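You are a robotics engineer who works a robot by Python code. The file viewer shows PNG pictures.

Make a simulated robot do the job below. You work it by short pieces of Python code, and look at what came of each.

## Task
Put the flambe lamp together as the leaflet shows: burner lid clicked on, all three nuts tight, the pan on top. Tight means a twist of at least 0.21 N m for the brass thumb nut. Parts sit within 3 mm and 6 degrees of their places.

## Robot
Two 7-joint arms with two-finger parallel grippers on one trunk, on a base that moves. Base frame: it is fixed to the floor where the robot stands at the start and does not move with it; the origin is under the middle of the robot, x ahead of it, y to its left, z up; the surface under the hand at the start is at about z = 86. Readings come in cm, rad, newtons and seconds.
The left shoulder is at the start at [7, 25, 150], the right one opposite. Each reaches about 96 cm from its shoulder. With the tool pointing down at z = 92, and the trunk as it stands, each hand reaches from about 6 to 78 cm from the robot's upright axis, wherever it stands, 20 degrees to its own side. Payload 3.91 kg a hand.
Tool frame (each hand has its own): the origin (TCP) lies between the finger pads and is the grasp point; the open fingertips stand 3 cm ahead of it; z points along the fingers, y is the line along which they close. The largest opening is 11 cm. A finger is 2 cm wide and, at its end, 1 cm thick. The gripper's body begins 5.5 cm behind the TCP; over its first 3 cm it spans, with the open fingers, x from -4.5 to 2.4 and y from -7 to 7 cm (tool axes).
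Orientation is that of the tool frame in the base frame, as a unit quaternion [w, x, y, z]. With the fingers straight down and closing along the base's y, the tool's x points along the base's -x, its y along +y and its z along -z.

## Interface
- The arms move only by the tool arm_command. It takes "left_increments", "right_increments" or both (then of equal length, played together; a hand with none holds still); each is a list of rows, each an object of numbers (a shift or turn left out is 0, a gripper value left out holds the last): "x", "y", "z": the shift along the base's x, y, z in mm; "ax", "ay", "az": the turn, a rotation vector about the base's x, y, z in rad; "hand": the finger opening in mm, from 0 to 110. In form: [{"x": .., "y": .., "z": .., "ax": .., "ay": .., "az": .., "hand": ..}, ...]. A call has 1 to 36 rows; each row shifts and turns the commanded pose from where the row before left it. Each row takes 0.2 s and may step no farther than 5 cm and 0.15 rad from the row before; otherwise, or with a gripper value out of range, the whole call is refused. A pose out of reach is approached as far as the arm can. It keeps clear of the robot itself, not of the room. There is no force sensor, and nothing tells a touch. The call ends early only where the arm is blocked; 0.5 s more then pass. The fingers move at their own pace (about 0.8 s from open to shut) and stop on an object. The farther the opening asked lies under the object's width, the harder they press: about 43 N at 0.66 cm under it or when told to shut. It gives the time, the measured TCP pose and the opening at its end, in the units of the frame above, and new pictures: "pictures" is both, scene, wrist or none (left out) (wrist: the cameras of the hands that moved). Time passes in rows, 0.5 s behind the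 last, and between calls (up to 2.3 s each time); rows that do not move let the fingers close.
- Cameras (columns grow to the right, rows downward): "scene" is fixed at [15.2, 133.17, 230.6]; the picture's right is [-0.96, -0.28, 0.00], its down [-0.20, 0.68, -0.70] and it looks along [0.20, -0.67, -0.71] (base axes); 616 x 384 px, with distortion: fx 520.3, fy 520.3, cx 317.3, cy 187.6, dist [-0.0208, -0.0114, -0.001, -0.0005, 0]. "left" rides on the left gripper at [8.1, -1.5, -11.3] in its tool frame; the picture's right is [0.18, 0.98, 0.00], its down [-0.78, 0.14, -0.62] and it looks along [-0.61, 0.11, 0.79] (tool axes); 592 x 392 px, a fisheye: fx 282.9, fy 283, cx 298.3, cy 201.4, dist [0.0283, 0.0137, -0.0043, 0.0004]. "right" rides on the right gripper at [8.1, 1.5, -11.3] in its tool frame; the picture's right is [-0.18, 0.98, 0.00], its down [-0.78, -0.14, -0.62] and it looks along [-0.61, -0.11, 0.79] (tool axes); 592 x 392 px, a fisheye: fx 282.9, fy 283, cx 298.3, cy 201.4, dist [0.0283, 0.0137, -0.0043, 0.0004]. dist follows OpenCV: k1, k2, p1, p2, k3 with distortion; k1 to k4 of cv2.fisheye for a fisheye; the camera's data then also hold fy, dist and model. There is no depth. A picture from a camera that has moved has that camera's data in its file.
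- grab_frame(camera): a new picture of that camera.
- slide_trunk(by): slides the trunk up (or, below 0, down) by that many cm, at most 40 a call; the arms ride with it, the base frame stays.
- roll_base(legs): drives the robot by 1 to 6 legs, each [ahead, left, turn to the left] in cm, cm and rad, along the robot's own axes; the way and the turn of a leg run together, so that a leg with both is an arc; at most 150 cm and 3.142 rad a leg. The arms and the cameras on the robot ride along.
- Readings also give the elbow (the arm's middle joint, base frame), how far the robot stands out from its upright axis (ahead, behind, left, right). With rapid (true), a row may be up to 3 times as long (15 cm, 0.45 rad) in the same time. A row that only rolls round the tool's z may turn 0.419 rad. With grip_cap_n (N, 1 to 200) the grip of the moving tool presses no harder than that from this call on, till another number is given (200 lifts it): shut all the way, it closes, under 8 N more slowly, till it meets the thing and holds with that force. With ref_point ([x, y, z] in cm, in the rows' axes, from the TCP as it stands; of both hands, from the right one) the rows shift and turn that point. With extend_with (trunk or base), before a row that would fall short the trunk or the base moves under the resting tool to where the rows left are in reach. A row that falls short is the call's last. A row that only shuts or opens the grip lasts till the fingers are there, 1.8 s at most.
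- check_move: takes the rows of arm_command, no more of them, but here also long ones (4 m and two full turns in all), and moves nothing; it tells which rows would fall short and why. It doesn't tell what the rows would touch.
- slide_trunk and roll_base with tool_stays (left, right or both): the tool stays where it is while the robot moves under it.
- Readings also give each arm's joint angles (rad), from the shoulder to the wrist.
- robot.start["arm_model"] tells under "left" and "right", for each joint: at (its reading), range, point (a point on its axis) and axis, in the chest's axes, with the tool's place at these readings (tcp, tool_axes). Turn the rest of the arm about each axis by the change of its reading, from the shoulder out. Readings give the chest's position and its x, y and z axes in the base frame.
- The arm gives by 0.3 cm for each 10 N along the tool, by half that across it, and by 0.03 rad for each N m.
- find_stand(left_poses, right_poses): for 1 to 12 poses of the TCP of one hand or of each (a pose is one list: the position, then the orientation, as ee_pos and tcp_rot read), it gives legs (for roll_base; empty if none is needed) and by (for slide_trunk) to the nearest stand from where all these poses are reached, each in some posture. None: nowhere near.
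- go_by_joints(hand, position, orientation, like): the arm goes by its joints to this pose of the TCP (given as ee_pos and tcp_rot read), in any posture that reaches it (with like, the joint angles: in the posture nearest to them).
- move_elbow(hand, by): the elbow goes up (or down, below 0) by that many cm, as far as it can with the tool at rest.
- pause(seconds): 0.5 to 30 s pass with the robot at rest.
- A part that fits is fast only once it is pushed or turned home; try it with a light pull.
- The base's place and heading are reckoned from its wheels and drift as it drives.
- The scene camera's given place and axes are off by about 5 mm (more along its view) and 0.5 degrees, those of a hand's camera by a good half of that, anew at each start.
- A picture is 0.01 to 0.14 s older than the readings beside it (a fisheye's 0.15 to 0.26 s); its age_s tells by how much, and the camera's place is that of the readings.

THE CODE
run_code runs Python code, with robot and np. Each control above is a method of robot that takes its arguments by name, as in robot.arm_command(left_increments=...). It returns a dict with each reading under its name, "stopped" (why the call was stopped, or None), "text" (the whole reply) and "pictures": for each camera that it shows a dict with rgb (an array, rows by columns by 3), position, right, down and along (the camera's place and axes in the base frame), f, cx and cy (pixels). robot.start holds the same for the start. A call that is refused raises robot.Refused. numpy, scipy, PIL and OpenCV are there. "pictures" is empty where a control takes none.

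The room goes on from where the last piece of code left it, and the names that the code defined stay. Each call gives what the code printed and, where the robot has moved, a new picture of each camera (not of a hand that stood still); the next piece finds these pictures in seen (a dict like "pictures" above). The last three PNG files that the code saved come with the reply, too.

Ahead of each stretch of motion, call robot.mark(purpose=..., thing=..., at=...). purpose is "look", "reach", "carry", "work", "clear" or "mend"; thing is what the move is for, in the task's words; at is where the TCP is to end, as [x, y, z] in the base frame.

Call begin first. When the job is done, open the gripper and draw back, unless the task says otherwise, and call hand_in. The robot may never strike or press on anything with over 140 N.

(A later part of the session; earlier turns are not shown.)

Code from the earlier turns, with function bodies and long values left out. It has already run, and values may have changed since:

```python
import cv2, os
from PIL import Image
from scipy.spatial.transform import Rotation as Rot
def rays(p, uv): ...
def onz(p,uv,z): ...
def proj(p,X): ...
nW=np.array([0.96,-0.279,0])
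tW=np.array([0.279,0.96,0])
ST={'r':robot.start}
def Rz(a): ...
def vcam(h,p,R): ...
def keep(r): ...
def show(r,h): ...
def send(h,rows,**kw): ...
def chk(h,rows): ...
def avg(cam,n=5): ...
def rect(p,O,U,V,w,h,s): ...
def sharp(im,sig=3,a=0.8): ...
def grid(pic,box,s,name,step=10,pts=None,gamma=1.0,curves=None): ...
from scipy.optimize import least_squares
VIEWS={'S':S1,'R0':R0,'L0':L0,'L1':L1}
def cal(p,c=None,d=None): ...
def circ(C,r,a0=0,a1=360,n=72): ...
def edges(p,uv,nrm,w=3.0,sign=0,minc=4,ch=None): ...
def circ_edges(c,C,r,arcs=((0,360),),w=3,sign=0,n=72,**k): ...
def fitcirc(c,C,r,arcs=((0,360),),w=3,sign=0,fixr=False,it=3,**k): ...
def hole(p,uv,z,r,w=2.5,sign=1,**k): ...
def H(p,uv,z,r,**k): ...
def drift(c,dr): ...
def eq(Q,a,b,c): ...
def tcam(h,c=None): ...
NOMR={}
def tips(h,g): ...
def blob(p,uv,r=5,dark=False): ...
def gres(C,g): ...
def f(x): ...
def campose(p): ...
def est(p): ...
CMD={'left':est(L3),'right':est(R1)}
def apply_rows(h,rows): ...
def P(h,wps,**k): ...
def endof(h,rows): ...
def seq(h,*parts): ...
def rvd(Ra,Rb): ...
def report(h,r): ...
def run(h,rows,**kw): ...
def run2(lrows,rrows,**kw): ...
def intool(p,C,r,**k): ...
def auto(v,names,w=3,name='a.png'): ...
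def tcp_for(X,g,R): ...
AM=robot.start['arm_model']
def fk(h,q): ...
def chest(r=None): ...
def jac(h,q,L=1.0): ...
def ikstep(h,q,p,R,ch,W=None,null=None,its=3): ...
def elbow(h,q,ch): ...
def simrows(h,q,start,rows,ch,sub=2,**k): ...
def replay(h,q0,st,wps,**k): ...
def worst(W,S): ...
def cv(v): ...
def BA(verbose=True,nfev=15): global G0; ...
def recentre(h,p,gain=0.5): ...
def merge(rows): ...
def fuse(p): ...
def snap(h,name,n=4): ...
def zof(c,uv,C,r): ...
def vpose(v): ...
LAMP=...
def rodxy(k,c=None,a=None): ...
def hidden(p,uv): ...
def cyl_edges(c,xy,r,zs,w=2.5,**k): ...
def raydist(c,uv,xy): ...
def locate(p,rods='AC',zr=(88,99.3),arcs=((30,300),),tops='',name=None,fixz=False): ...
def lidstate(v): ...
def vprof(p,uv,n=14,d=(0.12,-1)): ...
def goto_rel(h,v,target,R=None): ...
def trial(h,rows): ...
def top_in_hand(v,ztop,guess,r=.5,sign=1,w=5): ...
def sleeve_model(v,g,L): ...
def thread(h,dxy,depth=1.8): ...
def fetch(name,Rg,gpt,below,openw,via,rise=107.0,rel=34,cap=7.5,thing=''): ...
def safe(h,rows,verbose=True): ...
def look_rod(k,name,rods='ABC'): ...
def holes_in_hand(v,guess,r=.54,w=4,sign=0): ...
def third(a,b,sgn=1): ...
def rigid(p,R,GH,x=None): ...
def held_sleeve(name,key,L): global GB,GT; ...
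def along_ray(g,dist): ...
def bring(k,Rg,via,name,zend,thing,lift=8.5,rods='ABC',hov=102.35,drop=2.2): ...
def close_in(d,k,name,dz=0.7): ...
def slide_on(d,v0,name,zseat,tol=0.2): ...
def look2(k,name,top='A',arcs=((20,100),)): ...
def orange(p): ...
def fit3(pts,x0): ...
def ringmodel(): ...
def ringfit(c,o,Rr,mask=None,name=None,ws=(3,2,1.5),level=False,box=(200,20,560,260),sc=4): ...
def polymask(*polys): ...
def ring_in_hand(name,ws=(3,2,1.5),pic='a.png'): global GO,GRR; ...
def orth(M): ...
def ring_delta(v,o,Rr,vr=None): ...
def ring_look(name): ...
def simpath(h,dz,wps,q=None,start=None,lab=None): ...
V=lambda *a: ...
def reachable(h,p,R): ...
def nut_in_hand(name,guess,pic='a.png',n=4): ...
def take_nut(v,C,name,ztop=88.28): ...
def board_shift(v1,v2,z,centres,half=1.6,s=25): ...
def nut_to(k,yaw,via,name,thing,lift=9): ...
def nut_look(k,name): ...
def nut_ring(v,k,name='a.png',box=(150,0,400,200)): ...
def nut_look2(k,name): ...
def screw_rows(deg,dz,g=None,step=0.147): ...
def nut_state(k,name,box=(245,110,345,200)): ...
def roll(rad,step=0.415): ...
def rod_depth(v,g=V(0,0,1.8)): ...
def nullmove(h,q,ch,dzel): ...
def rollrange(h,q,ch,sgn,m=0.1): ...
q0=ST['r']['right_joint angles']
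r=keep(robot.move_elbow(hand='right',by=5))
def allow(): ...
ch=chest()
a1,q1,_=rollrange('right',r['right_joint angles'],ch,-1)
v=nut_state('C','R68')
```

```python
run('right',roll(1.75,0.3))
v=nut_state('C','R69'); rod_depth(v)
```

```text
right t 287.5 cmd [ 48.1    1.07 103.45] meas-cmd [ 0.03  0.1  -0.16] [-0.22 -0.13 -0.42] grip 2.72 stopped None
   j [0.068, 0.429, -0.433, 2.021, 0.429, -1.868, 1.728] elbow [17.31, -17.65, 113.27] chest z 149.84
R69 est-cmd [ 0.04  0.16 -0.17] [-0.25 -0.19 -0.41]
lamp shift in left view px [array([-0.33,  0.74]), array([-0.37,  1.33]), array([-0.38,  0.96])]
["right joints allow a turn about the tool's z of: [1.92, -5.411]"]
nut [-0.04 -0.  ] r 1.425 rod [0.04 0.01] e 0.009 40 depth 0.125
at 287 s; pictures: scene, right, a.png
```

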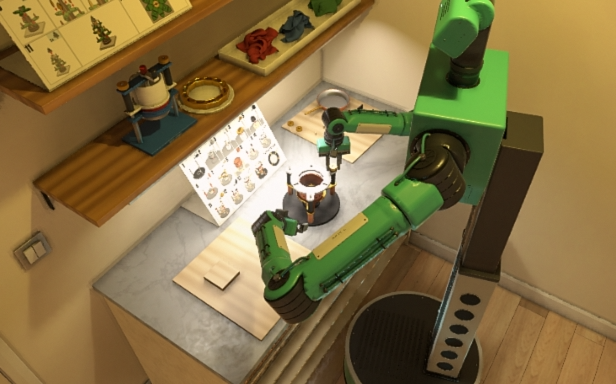

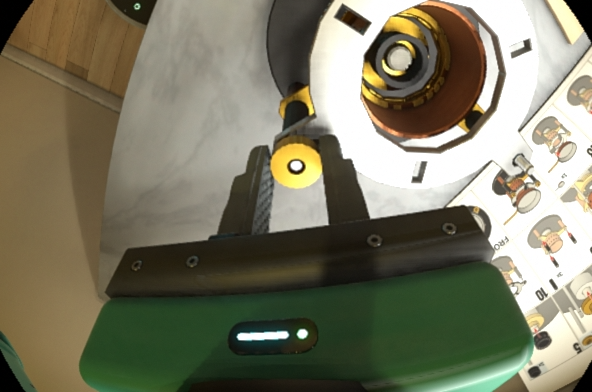

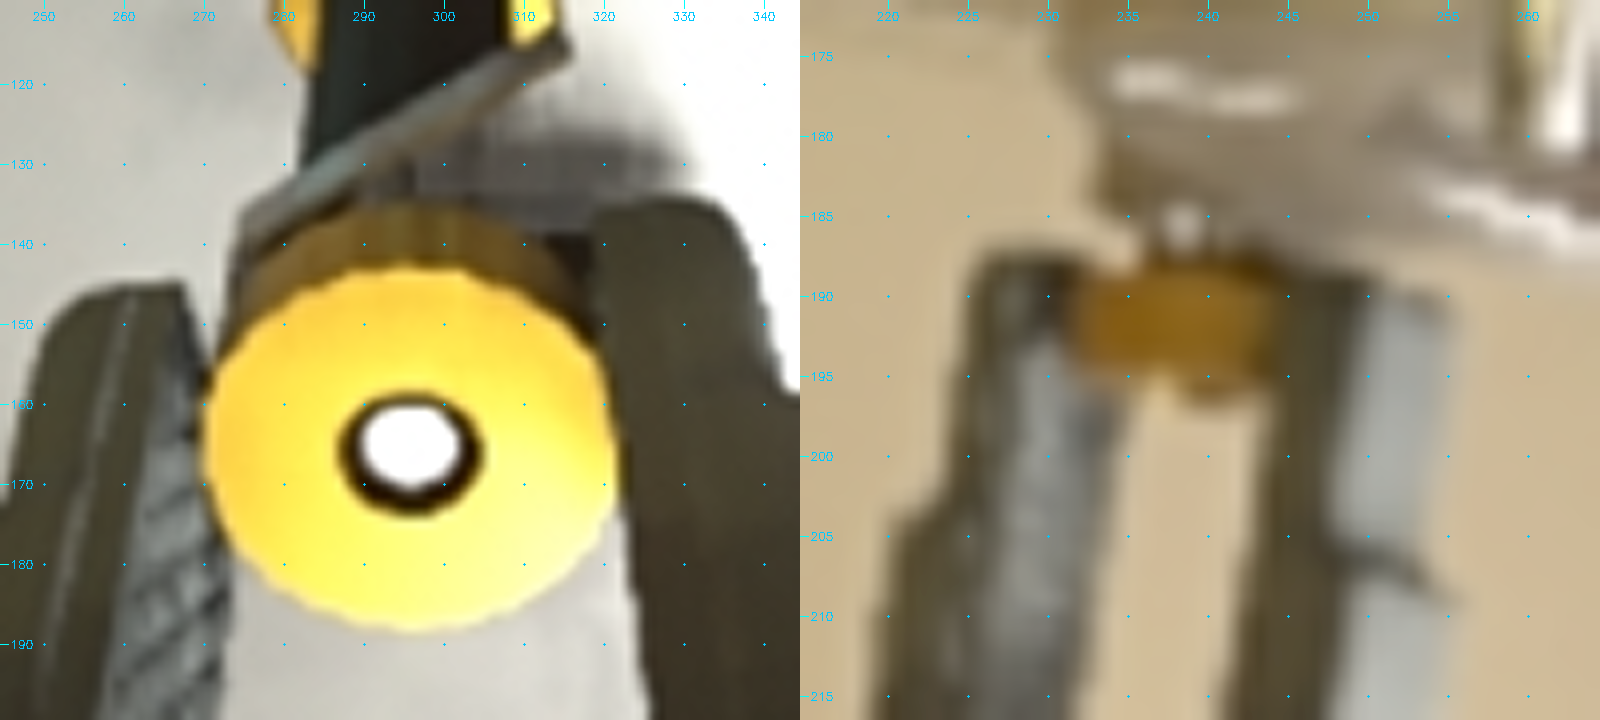

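```python
def knurl(v,Co,z0=0.15,z1=0.7,a=55,s=6):
    """the nut's side unrolled, as the hand camera sees it"""
    c=tcam('right'); th=np.radians(np.arange(-a,a,1/s)); zs=np.linspace(z0,z1,40)
    X=np.stack([Co[0]+1.41*np.cos(th)[None]+0*zs[:,None],Co[1]+1.41*np.sin(th)[None]+0*zs[:,None],Co[2]+zs[:,None]+0*th[None]],-1)
    m=proj(c,X.reshape(-1,3)).reshape(X.shape[:2]+(2,)).astype(np.float32); im=cv2.remap(v['rgb'],m[...,0],m[...,1],cv2.INTER_CUBIC).astype(float).mean(-1)
    pr=im.mean(0); from scipy.ndimage import gaussian_filter1d as gf; return (pr-gf(pr,8*s))/gf(pr,8*s)
def rimwave(v,Co):
    c=tcam('right'); c['rgb']=v['rgb']; th=np.radians(np.arange(0,360,1.0)); u=np.c_[np.cos(th),np.sin(th),0*th]
    uv=proj(c,Co+1.41*u); nr=proj(c,Co+1.46*u)-uv; sc=np.linalg.norm(nr,axis=1); nr/=sc[:,None]; out=np.full(360,np.nan)
    for i in range(360):
        e=edges(c,uv[i:i+1],nr[i:i+1],w=1.5,minc=8)
        if len(e): out[i]=(e[0]-uv[i])@nr[i]*0.05/sc[i]
    return out
def plots(curves,name,sc=900,w=1320):
    im=np.full((120*len(curves),w,3),255,np.uint8)
    for i,(lab,cu) in enumerate(curves):
        cv2.line(im,(w//2,120*i),(w//2,120*i+120),(200,200,200),1); cv2.putText(im,lab,(5,120*i+18),0,.6,(255,0,0),1)
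        for j,y in enumerate(cu):
            if np.isfinite(y): cv2.circle(im,(int(j*w/len(cu)),int(120*i+60-np.clip(y*sc,-58,58))),1,(0,0,0),-1)
    Image.fromarray(im).save(name)
run('right',roll(1.68,0.3))
v=nut_state('C','R70'); NC={n:rod_depth(VIEWS[n]) for n in('R66','R67','R68','R69','R70')}
plots([(n,knurl(VIEWS[n],NC[n])) for n in NC],'b.png',sc=500)
```

```text
right t 289.2 cmd [ 48.1    1.07 103.45] meas-cmd [ 0.07  0.06 -0.16] [-0.15  0.21 -0.51] grip 2.69 stopped None
   j [-0.051, -0.113, 0.0, 2.018, -0.124, -1.963, 2.777] elbow [12.83, 2.52, 110.3] chest z 149.99
R70 est-cmd [ 0.08  0.1  -0.11] [-0.13  0.16 -0.48]
lamp shift in left view px [array([0.03, 0.6 ]), array([0.12, 1.22]), array([-0.06,  0.76])]
["right joints allow a turn about the tool's z of: [0.175, -6.283]"]
nut [-0.02 -0.02] r 1.409 rod [0.16 0.  ] e 0.006 40 depth 0.294
nut [-0.04 -0.01] r 1.420 rod [0.09 0.01] e 0.007 40 depth 0.205
nut [-0.   -0.02] r 1.434 rod [0.09 0.01] e 0.009 40 depth 0.149
nut [-0.04 -0.  ] r 1.425 rod [0.04 0.01] e 0.009 40 depth 0.125
nut [ 0.01 -0.02] r 1.384 rod [0.08 0.01] e 0.006 40 depth 0.111
at 289 s; pictures: scene, right, a.png, b.png
```

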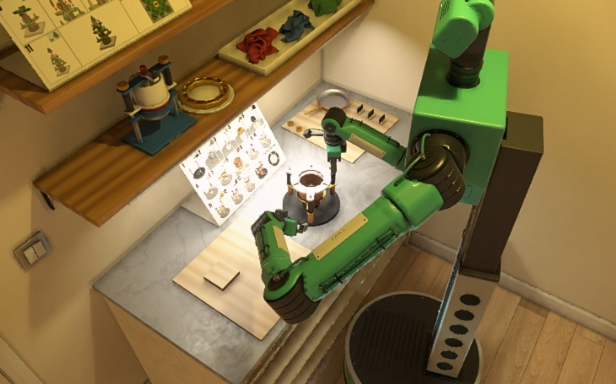

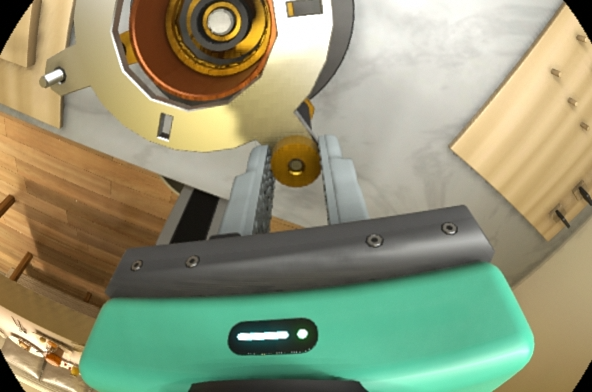

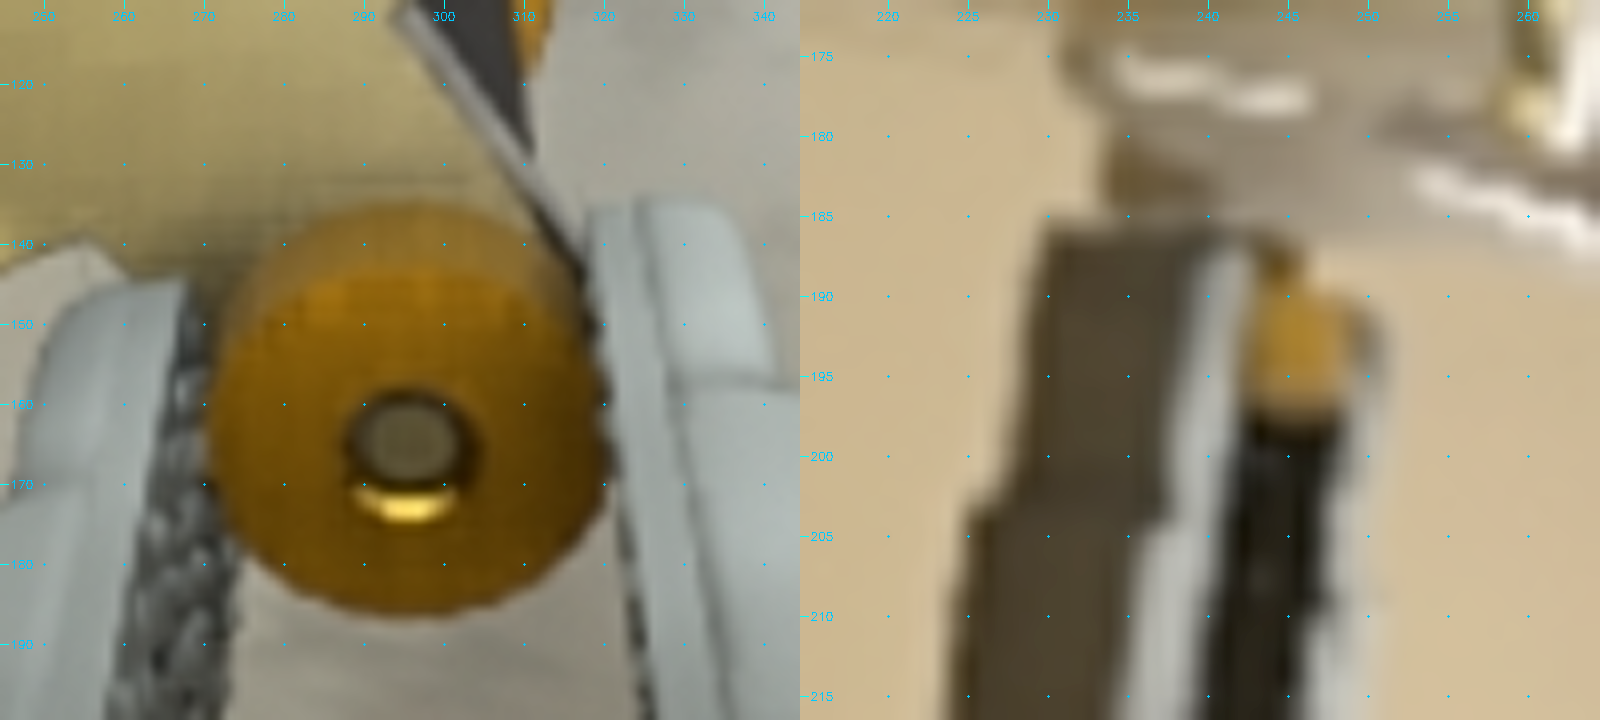

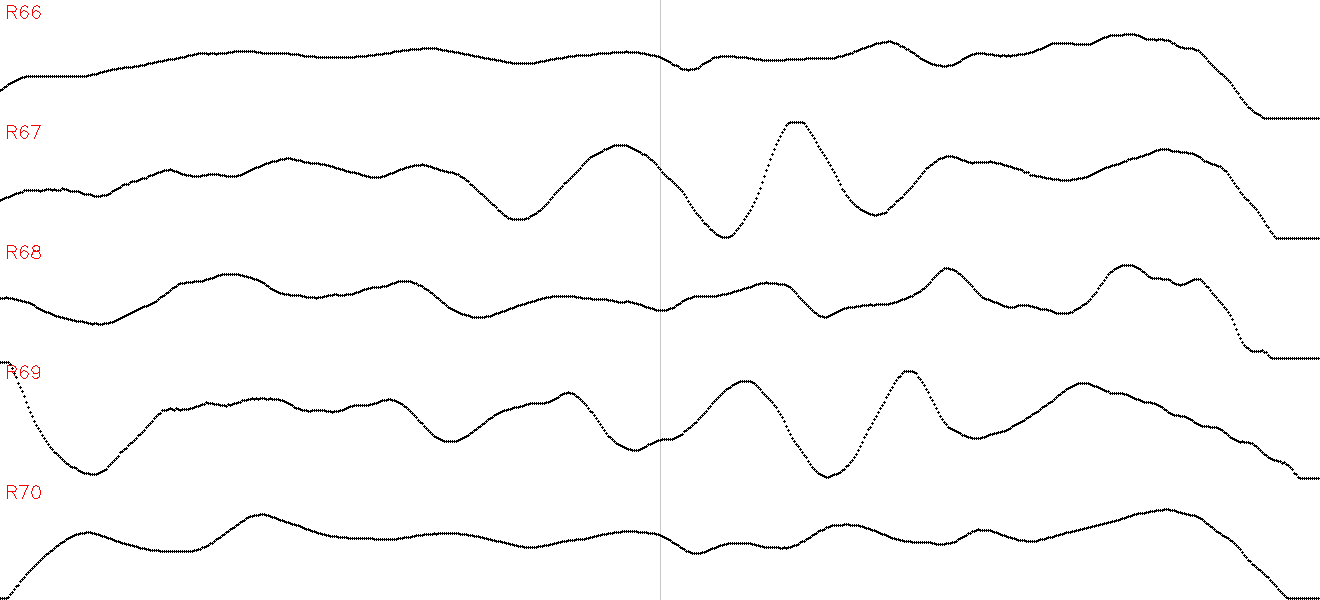

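```python
run('right',[{'hand':42}]+roll(-4.9)+[{'hand':0}]+roll(1.75,0.3),grip_cap_n=16)
v=nut_state('C','R71'); NC['R71']=rod_depth(v); print(np.degrees(np.arctan2(CMD['right'][1][1,1],CMD['right'][1][0,1]))-90)
```

```text
right t 295.4 cmd [ 48.1    1.07 103.45] meas-cmd [-0.01  0.19 -0.04] [ 0.17 -0.32 -0.4 ] grip 2.7 stopped None
   j [0.227, 0.648, -0.695, 2.023, 0.642, -1.721, 0.499] elbow [21.43, -24.92, 118.31] chest z 149.88
R71 est-cmd [ 0.04  0.1  -0.01] [ 0.15 -0.3  -0.44]
lamp shift in left view px [array([-0.08,  0.6 ]), array([-0.09,  1.04]), array([0.  , 0.69])]
["right joints allow a turn about the tool's z of: [3.316, -3.84]"]
nut [ 0.09 -0.  ] r 1.415 rod [0.1  0.01] e 0.014 40 depth 0.008
18.819162811192896
at 295 s; pictures: scene, right, a.png
```

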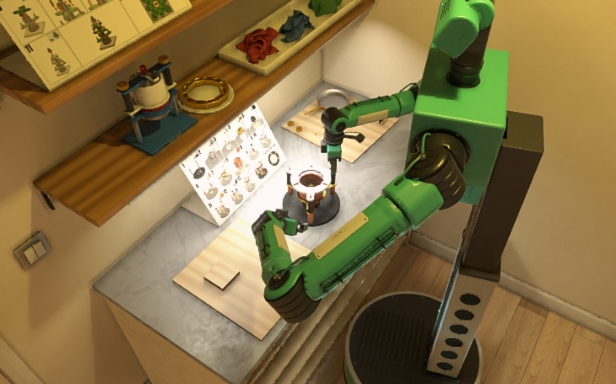

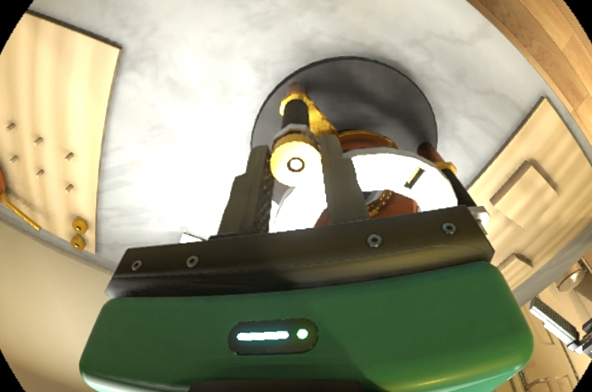

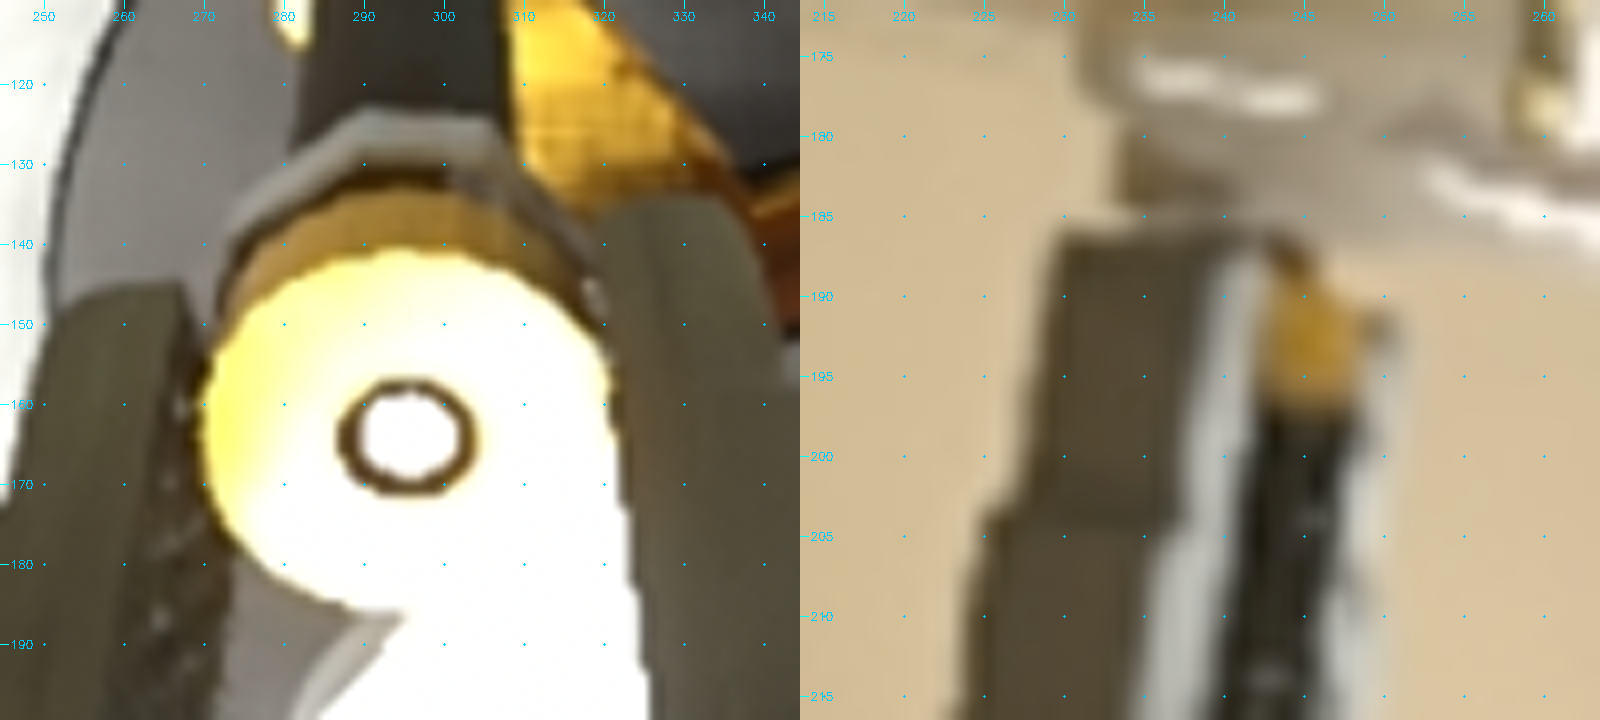

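```python
run('right',roll(1.5708,0.27))
v=nut_state('C','R72'); NC['R72']=rod_depth(v)
plots([(n,knurl(VIEWS[n],NC[n])) for n in('R68','R69','R71','R72')],'b.png',sc=500)
```

```text
right t 297.0 cmd [ 48.1    1.07 103.45] meas-cmd [0.05 0.25 0.08] [-0.39 -0.15 -0.27] grip 2.69 stopped None
   j [0.017, 0.305, -0.321, 2.023, 0.307, -1.92, 1.688] elbow [15.36, -13.28, 111.44] chest z 149.84
R72 est-cmd [ 0.03  0.25 -0.01] [-0.39 -0.16 -0.27]
lamp shift in left view px [array([-0.18,  0.65]), array([-0.2 ,  1.36]), array([-0.13,  0.84])]
["right joints allow a turn about the tool's z of: [1.571, -5.411]"]
nut [0.   0.01] r 1.395 rod [0.01 0.01] e 0.007 40 depth 0.018
at 297 s; pictures: scene, right, a.png, b.png
```

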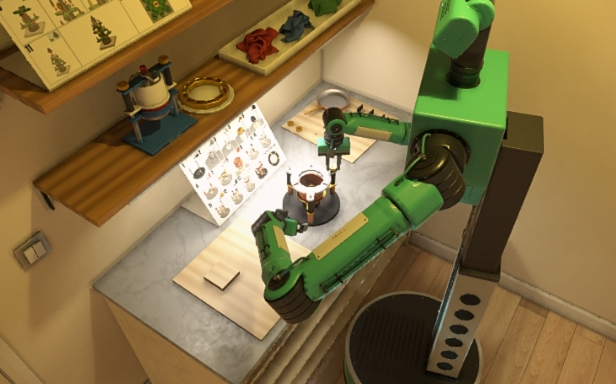

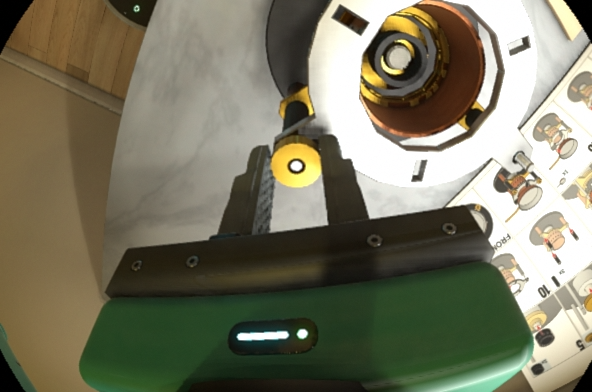

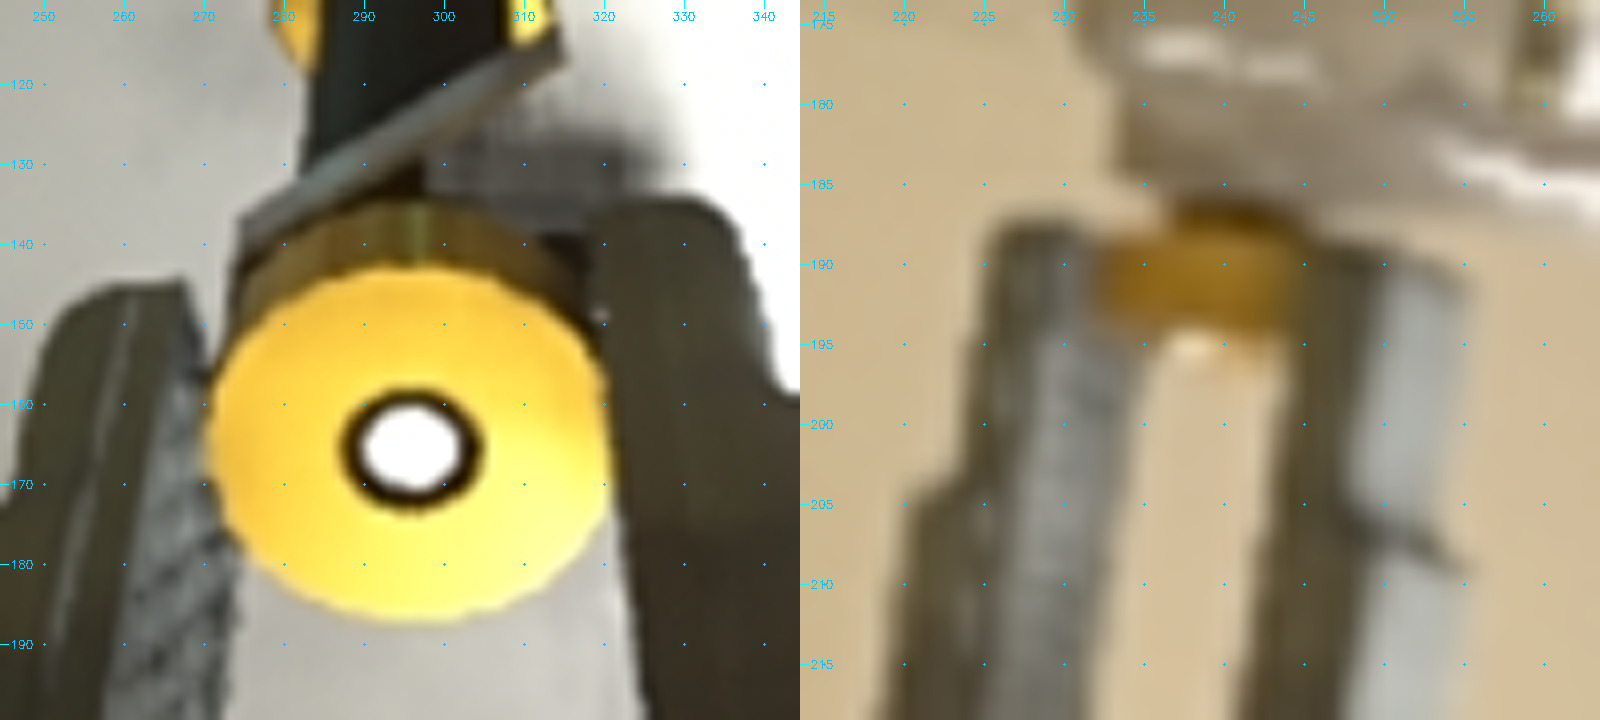

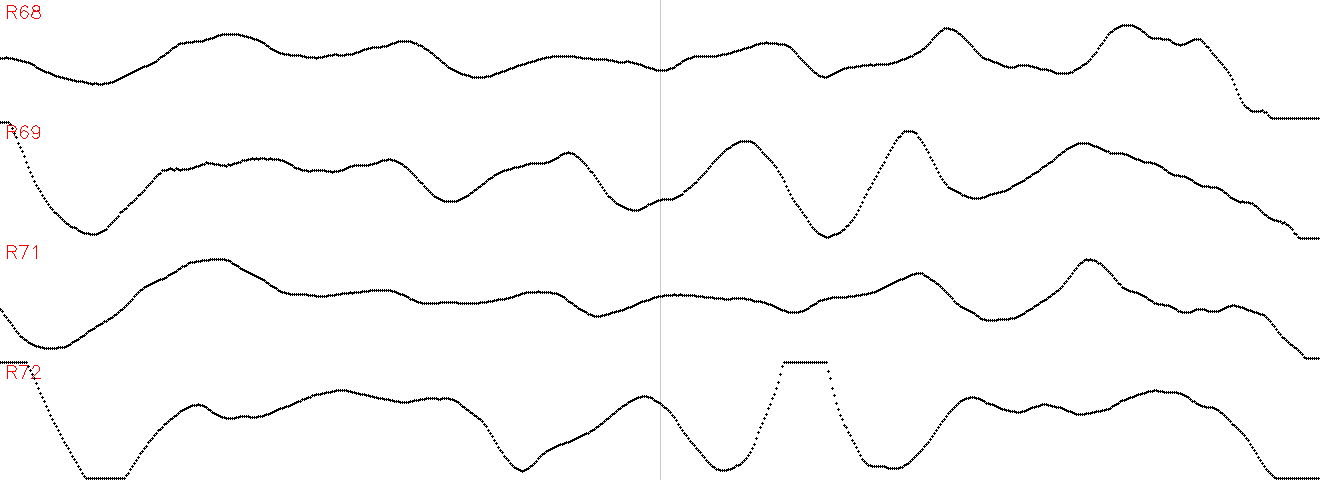

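```python
run('right',[{'hand':0}]+roll(np.radians(20),0.12),grip_cap_n=30)
v=nut_state('C','R73'); NC['R73']=rod_depth(v)
plots([(n,knurl(VIEWS[n],NC[n])) for n in('R72','R73')],'b.png',sc=350)
```

```text
right t 298.1 cmd [ 48.1    1.07 103.45] meas-cmd [0.09 0.26 0.07] [-0.4   0.09 -0.44] grip 2.62 stopped None
   j [-0.009, 0.216, -0.248, 2.021, 0.215, -1.948, 1.937] elbow [14.62, -9.9, 111.08] chest z 149.84
R73 est-cmd [ 0.04  0.26 -0.03] [-0.38  0.06 -0.53]
lamp shift in left view px [array([-0.21,  0.7 ]), array([-0.29,  1.35]), array([-0.2 ,  0.89])]
["right joints allow a turn about the tool's z of: [1.222, -5.76]"]
nut [0.02 0.  ] r 1.376 rod [0.02 0.02] e 0.003 40 depth 0.002
at 298 s; pictures: scene, right, a.png, b.png
```

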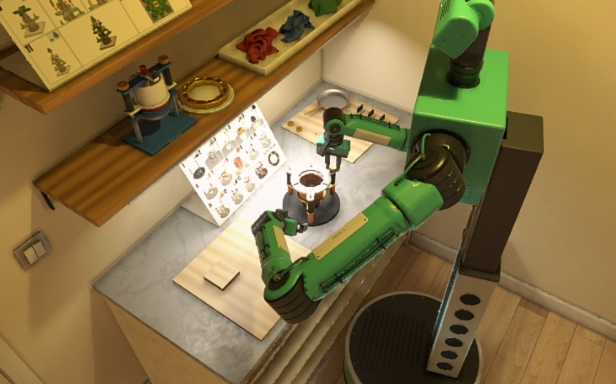

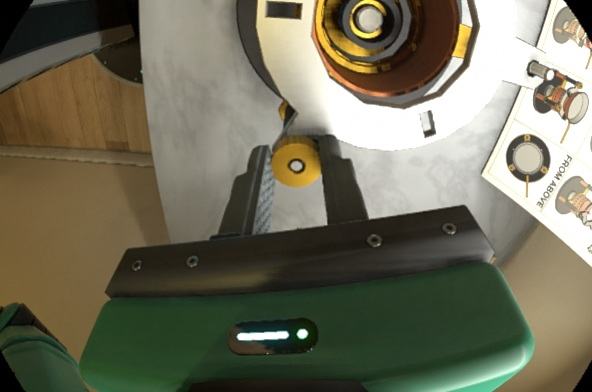

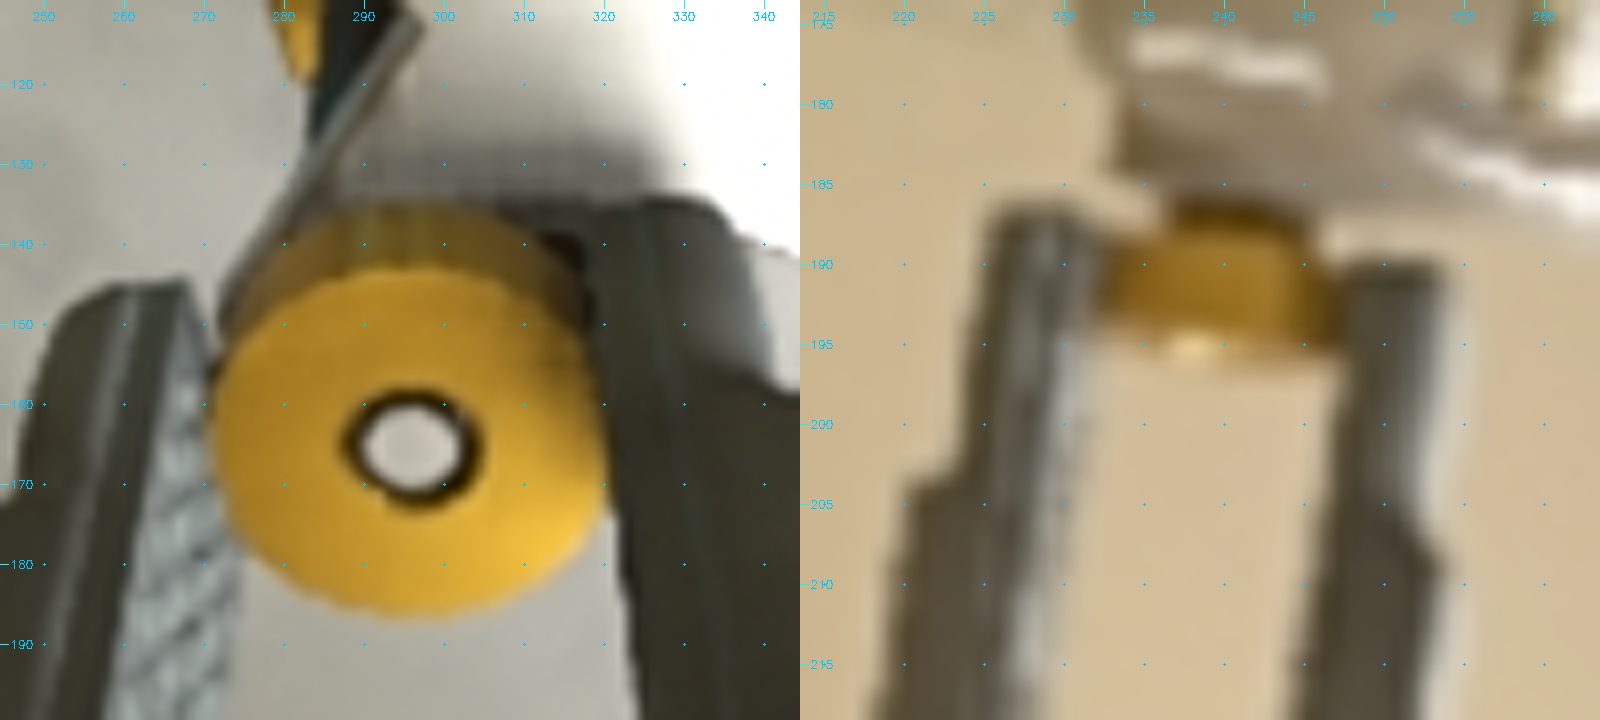

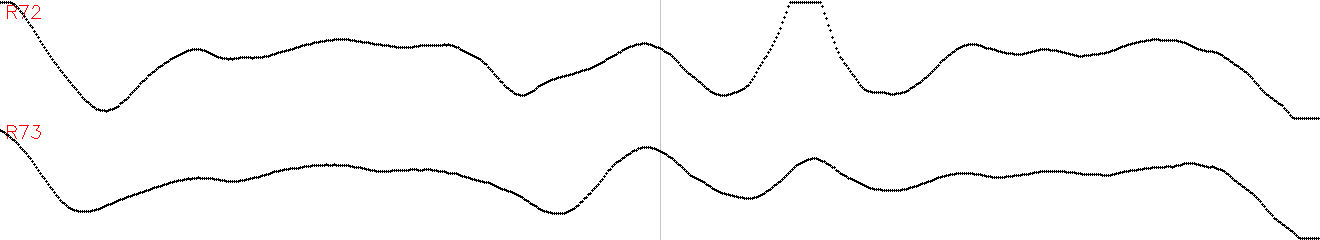

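```python
run('right',roll(np.radians(35),0.16))
v=nut_state('C','R74'); NC['R74']=rod_depth(v)
plots([(n,knurl(VIEWS[n],NC[n])) for n in('R72','R73','R74')],'b.png',sc=350)
```

```text
right t 299.2 cmd [ 48.1    1.07 103.45] meas-cmd [ 0.07  0.09 -0.01] [-0.26  0.25 -0.33] grip 2.62 stopped None
   j [-0.04, 0.04, -0.113, 2.018, 0.031, -1.976, 2.335] elbow [13.26, -3.32, 109.62] chest z 149.91
R74 est-cmd [ 0.09  0.12 -0.01] [-0.29  0.22 -0.27]
lamp shift in left view px [array([-0.26,  0.73]), array([-0.29,  1.33]), array([-0.33,  0.97])]
["right joints allow a turn about the tool's z of: [0.698, -6.283]"]
nut [0.02 0.  ] r 1.371 rod [0.04 0.02] e 0.007 40 depth 0.040
at 299 s; pictures: scene, right, a.png, b.png
```

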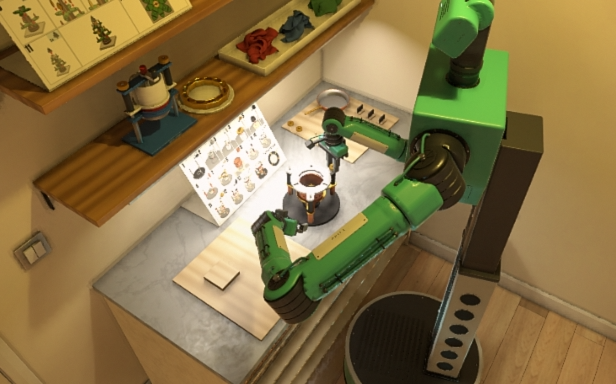

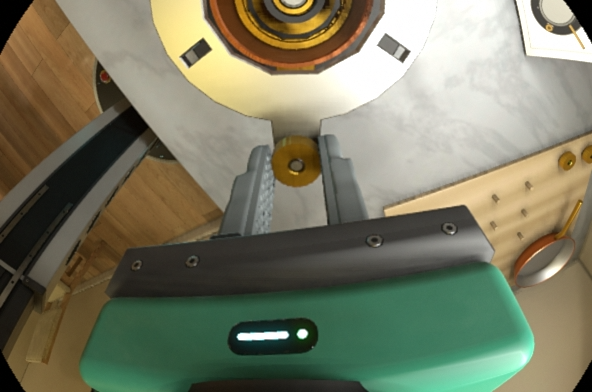

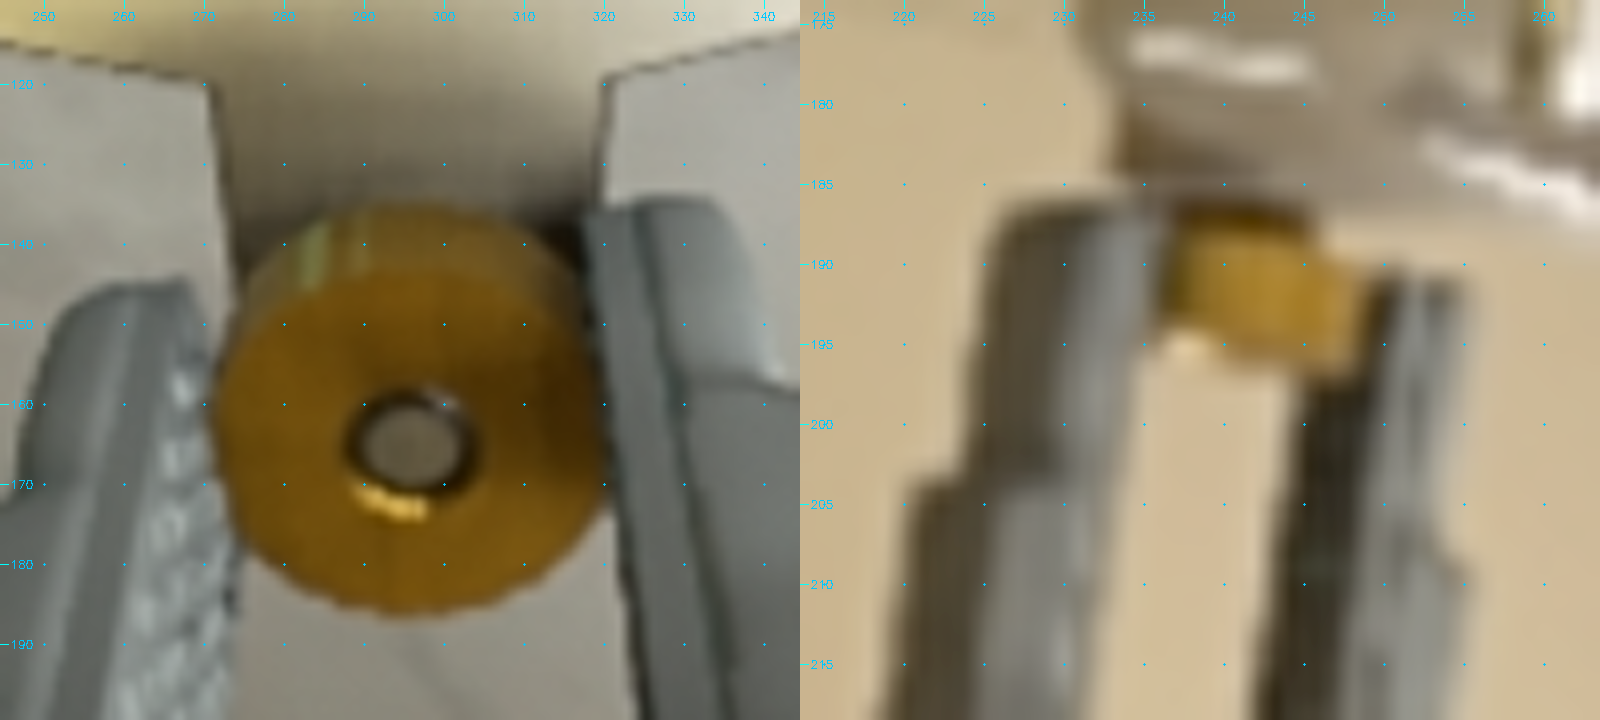

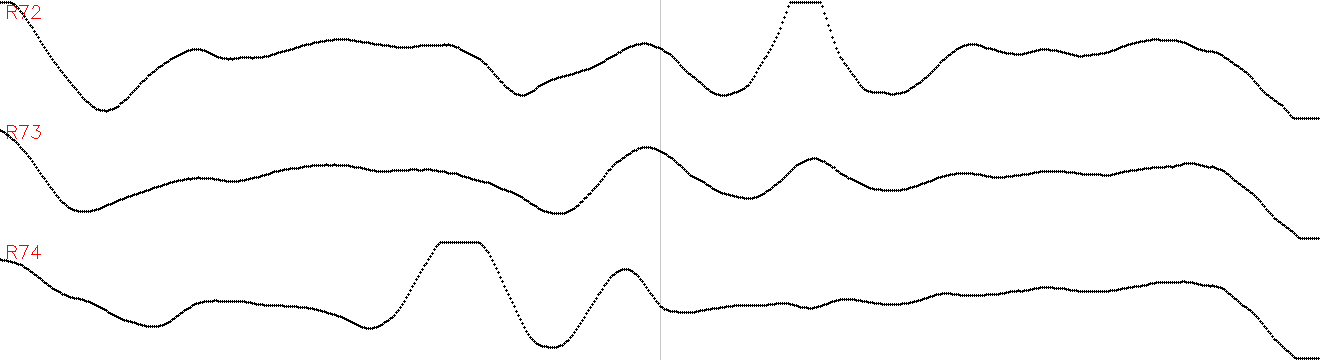

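```python
run('right',roll(np.radians(35),0.16))
v=nut_state('C','R75'); NC['R75']=rod_depth(v)
plots([(n,knurl(VIEWS[n],NC[n])) for n in('R70','R73','R74','R75')],'b.png',sc=350)
```

```text
right t 300.5 cmd [ 48.1    1.07 103.45] meas-cmd [ 0.09  0.04 -0.02] [-0.15  0.21 -0.29] grip 2.62 stopped None
   j [-0.049, -0.136, 0.012, 2.019, -0.148, -1.962, 2.74] elbow [12.75, 3.48, 110.27] chest z 149.9
R75 est-cmd [0.12 0.08 0.01] [-0.15  0.17 -0.26]
lamp shift in left view px [array([-0.38,  0.77]), array([-0.5 ,  1.46]), array([-0.4 ,  0.94])]
["right joints allow a turn about the tool's z of: [0.0, -6.283]"]
nut [0.02 0.  ] r 1.365 rod [0.05 0.02] e 0.007 40 depth 0.048
at 300 s; pictures: scene, right, a.png, b.png
```

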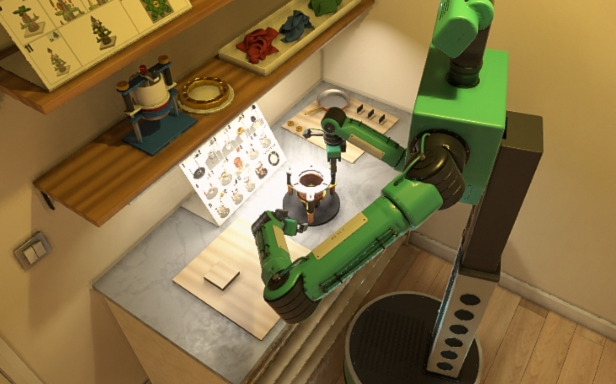

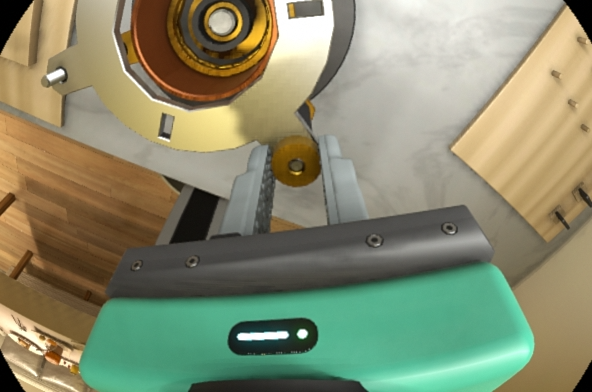

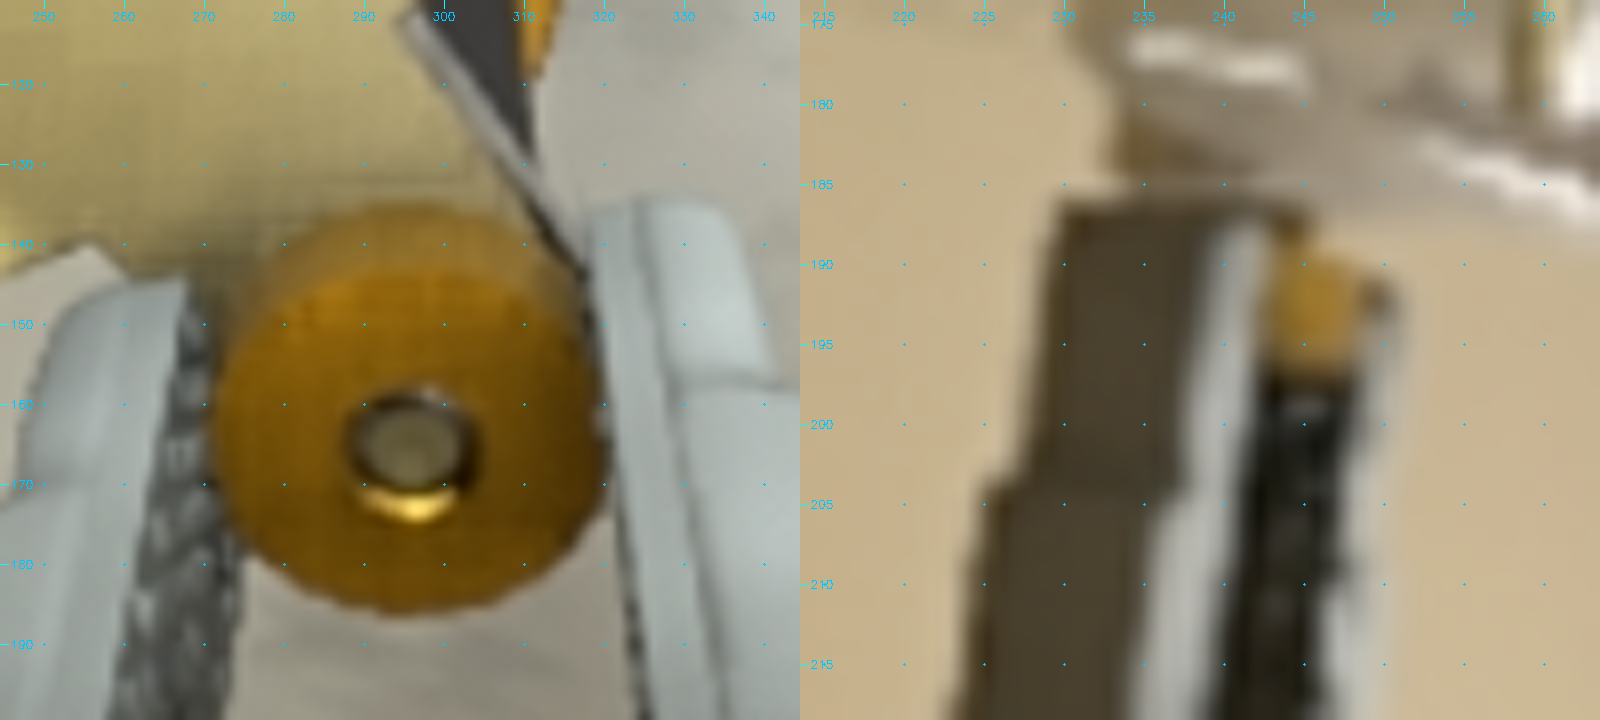

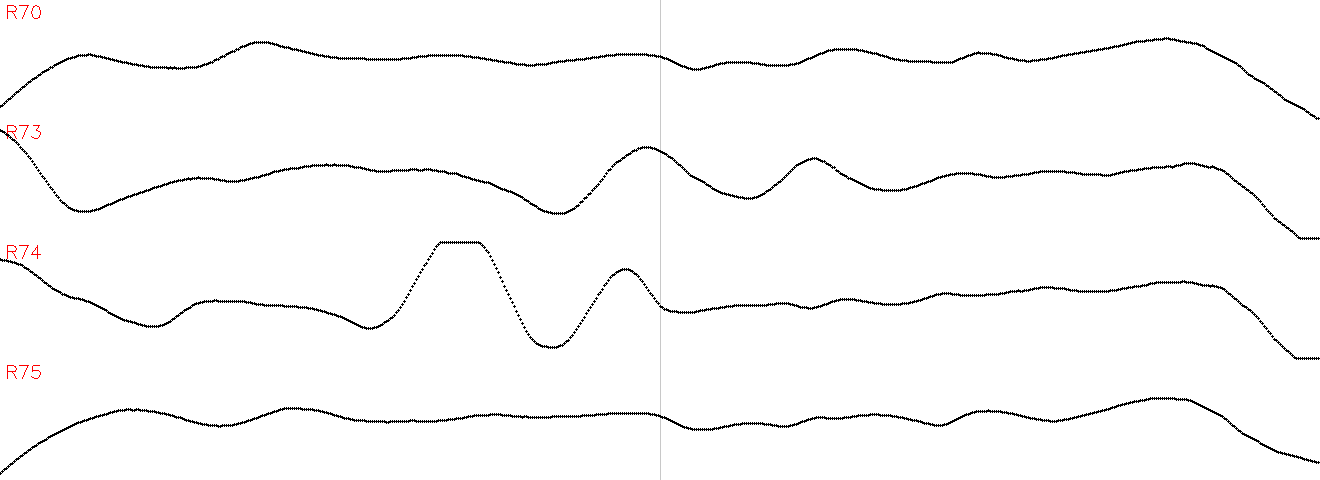

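```python
HANDMASK=np.full((392,592),255,np.uint8); cv2.fillPoly(HANDMASK,[np.array([(75,392),(75,330),(100,280),(120,240),(205,228),(240,135),(345,122),(375,205),(470,195),(505,260),(540,330),(540,392)])],0)
cv2.circle(HANDMASK,(298,201),330,0,60)
def rel_yaw(a,b,verbose=True):
    """turn of the hand between two views against the commanded one, from the surroundings"""
    A,B=VIEWS[a],VIEWS[b]; ca=cal(dict(vcam('right',*A['cmd']),hand='right')) if 0 else None
    def camof(v):
        p,R=v['cmd']; c=dict(v); M=R@NOMR['right']; c.update(position=p+R@np.array([8.1,1.5,-11.3]),right=M[:,0],down=M[:,1],along=M[:,2]); return cal(c)
    ca,cb=camof(A),camof(B); ga,gb=[cv2.cvtColor(v['rgb'],cv2.COLOR_RGB2GRAY) for v in(A,B)]
    cl=cv2.createCLAHE(2.0,(6,4)); ga,gb=cl.apply(ga),cl.apply(gb)
    pa=cv2.goodFeaturesToTrack(ga,400,0.01,6,mask=HANDMASK).reshape(-1,2)
    X=onz(ca,pa.astype(float),86.3); dn=rays(ca,pa.astype(float))[:,2]<-0.15
    n_=X@nW; t_=X@tW; onc=dn&(n_>36)&(n_<71)&(t_>-47)&(t_<90)&(np.linalg.norm(X[:,:2]-LAMP['c'],axis=1)>24)
    flo=dn&(n_<30); X[flo]=onz(ca,pa[flo].astype(float),0.0); keep_=onc|flo; pa,X=pa[keep_],X[keep_]
    pb0=proj(cb,X).astype(np.float32)
    pb,st,er_=cv2.calcOpticalFlowPyrLK(ga,gb,pa.astype(np.float32),pb0.copy(),winSize=(15,15),maxLevel=1,flags=cv2.OPTFLOW_USE_INITIAL_FLOW)
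    ok=(st.ravel()==1)&(np.linalg.norm(pb-pb0,axis=1)<12)&(pb[:,0]>5)&(pb[:,0]<587)&(pb[:,1]>5)&(pb[:,1]<387)
    ok[ok]=HANDMASK[pb[ok,1].astype(int),pb[ok,0].astype(int)]>0; X,pb=X[ok],pb[ok]; pt=B['cmd'][0]
    def f(y):
        Q=Rot.from_rotvec(y[3:]).as_matrix(); c=dict(cb); c.update(position=pt+Q@(cb['position']-pt)+y[:3],right=Q@cb['right'],down=Q@cb['down'],along=Q@cb['along'])
        return np.r_[(proj(c,X)-pb).ravel(),y[:3]/0.3]
    s=least_squares(f,np.zeros(6),loss='cauchy',f_scale=0.3)
    print(a,b,'n',len(X),'shift',s.x[:3],'turn vs commanded (deg)',np.degrees(s.x[3:]),'med',np.median(np.abs(s.fun)).round(2)); return np.degrees(s.x[5])
for a,b in(('R70','R75'),('R69','R72'),('R64','R67'),('R67','R72'),('R67','R73'),('R72','R73'),('R68','R71'),('R73','R74'),('R74','R75')):
    try: rel_yaw(a,b)
    except Exception as e: print(a,b,e)
from scipy.signal import lombscargle
for n in('R58','R64','R67','R69','R72','R68','R71'):
    Co=NC[n] if n in NC else rod_depth(VIEWS[n]); w=rimwave(VIEWS[n],Co); th=np.radians(np.arange(360.)); ok=np.isfinite(w)&(np.abs(np.cos(th))>0.45)
    A_=np.c_[[f(k*th) for k in range(5) for f in(np.cos,np.sin)]].T; res=w-A_@np.linalg.lstsq(A_[ok],w[ok],rcond=None)[0]
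    sp={k:np.sum(res[ok]*np.exp(-1j*k*th[ok]))/ok.sum()*2 for k in range(14,40)}; best=sorted(sp,key=lambda k:-abs(sp[k]))[:4]
    print(n,[(k,round(abs(sp[k]),4),round(-np.degrees(np.angle(sp[k]))/k,1)) for k in best])
```

```text
R70 R75 n 137 shift [0.1  0.04 0.08] turn vs commanded (deg) [ 0.23  0.11 -0.26] med 0.14
R69 R72 n 5 shift [ 0.  0. -0.] turn vs commanded (deg) [-0.85 -0.67  0.29] med 0.84
R64 R67 n 40 shift [-0.    0.    0.01] turn vs commanded (deg) [ 0.35 -0.24  1.32] med 0.29
R67 R72 n 25 shift [-0. -0.  0.] turn vs commanded (deg) [-0.05 -0.06  1.41] med 0.67
R67 R73 n 31 shift [0.01 0.01 0.01] turn vs commanded (deg) [-0.57 -0.15 -2.49] med 0.65
R72 R73 n 8 shift [-0. -0. -0.] turn vs commanded (deg) [ 0.36  0.18 -2.41] med 0.96
R68 R71 n 38 shift [ 0.32 -0.42  0.01] turn vs commanded (deg) [0.35 0.87 0.4 ] med 0.71
R73 R74 n 3 shift [0. 0. 0.] turn vs commanded (deg) [ 1.59 -1.1   0.82] med 0.07
R74 R75 n 10 shift [-0.04  0.01 -0.54] turn vs commanded (deg) [-1.16  0.3   0.12] med 1.8
nut [ 0.2  -0.01] r 1.425 rod [ 0.33 -0.01] e 0.014 5 depth 0.213
R58 [(24, np.float64(0.0074), np.float64(5.8)), (26, np.float64(0.0058), np.float64(6.1)), (19, np.float64(0.0045), np.float64(8.4)), (15, np.float64(0.0043), np.float64(-2.6))]
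nut [0.17 0.01] r 1.397 rod [0.36 0.04] e 0.005 40 depth 0.330
R64 [(24, np.float64(0.011), np.float64(-0.1)), (20, np.float64(0.0063), np.float64(-7.3)), (26, np.float64(0.0056), np.float64(-0.6)), (15, np.float64(0.0039), np.float64(-1.9))]
R67 [(24, np.float64(0.0103), np.float64(0.8)), (23, np.float64(0.0058), np.float64(-3.7)), (22, np.float64(0.0057), np.float64(2.1)), (26, np.float64(0.0043), np.float64(-0.9))]
R69 [(24, np.float64(0.0111), np.float64(-5.2)), (19, np.float64(0.0046), np.float64(1.2)), (21, np.float64(0.0041), np.float64(1.4)), (28, np.float64(0.0036), np.float64(1.8))]
R72 [(24, np.float64(0.0107), np.float64(1.0)), (17, np.float64(0.0069), np.float64(-8.5)), (22, np.float64(0.0065), np.float64(1.3)), (15, np.float64(0.0053), np.float64(1.5))]
R68 [(24, np.float64(0.0106), np.float64(-3.7)), (23, np.float64(0.0083), np.float64(-2.6)), (25, np.float64(0.0061), np.float64(-4.5)), (14, np.float64(0.0056), np.float64(6.9))]
R71 [(24, np.float64(0.0109), np.float64(-6.3)), (18, np.float64(0.0062), np.float64(7.7)), (25, np.float64(0.0061), np.float64(6.2)), (26, np.float64(0.0056), np.float64(-5.0))]
at 300 s; pictures: none, as the robot has not moved
```

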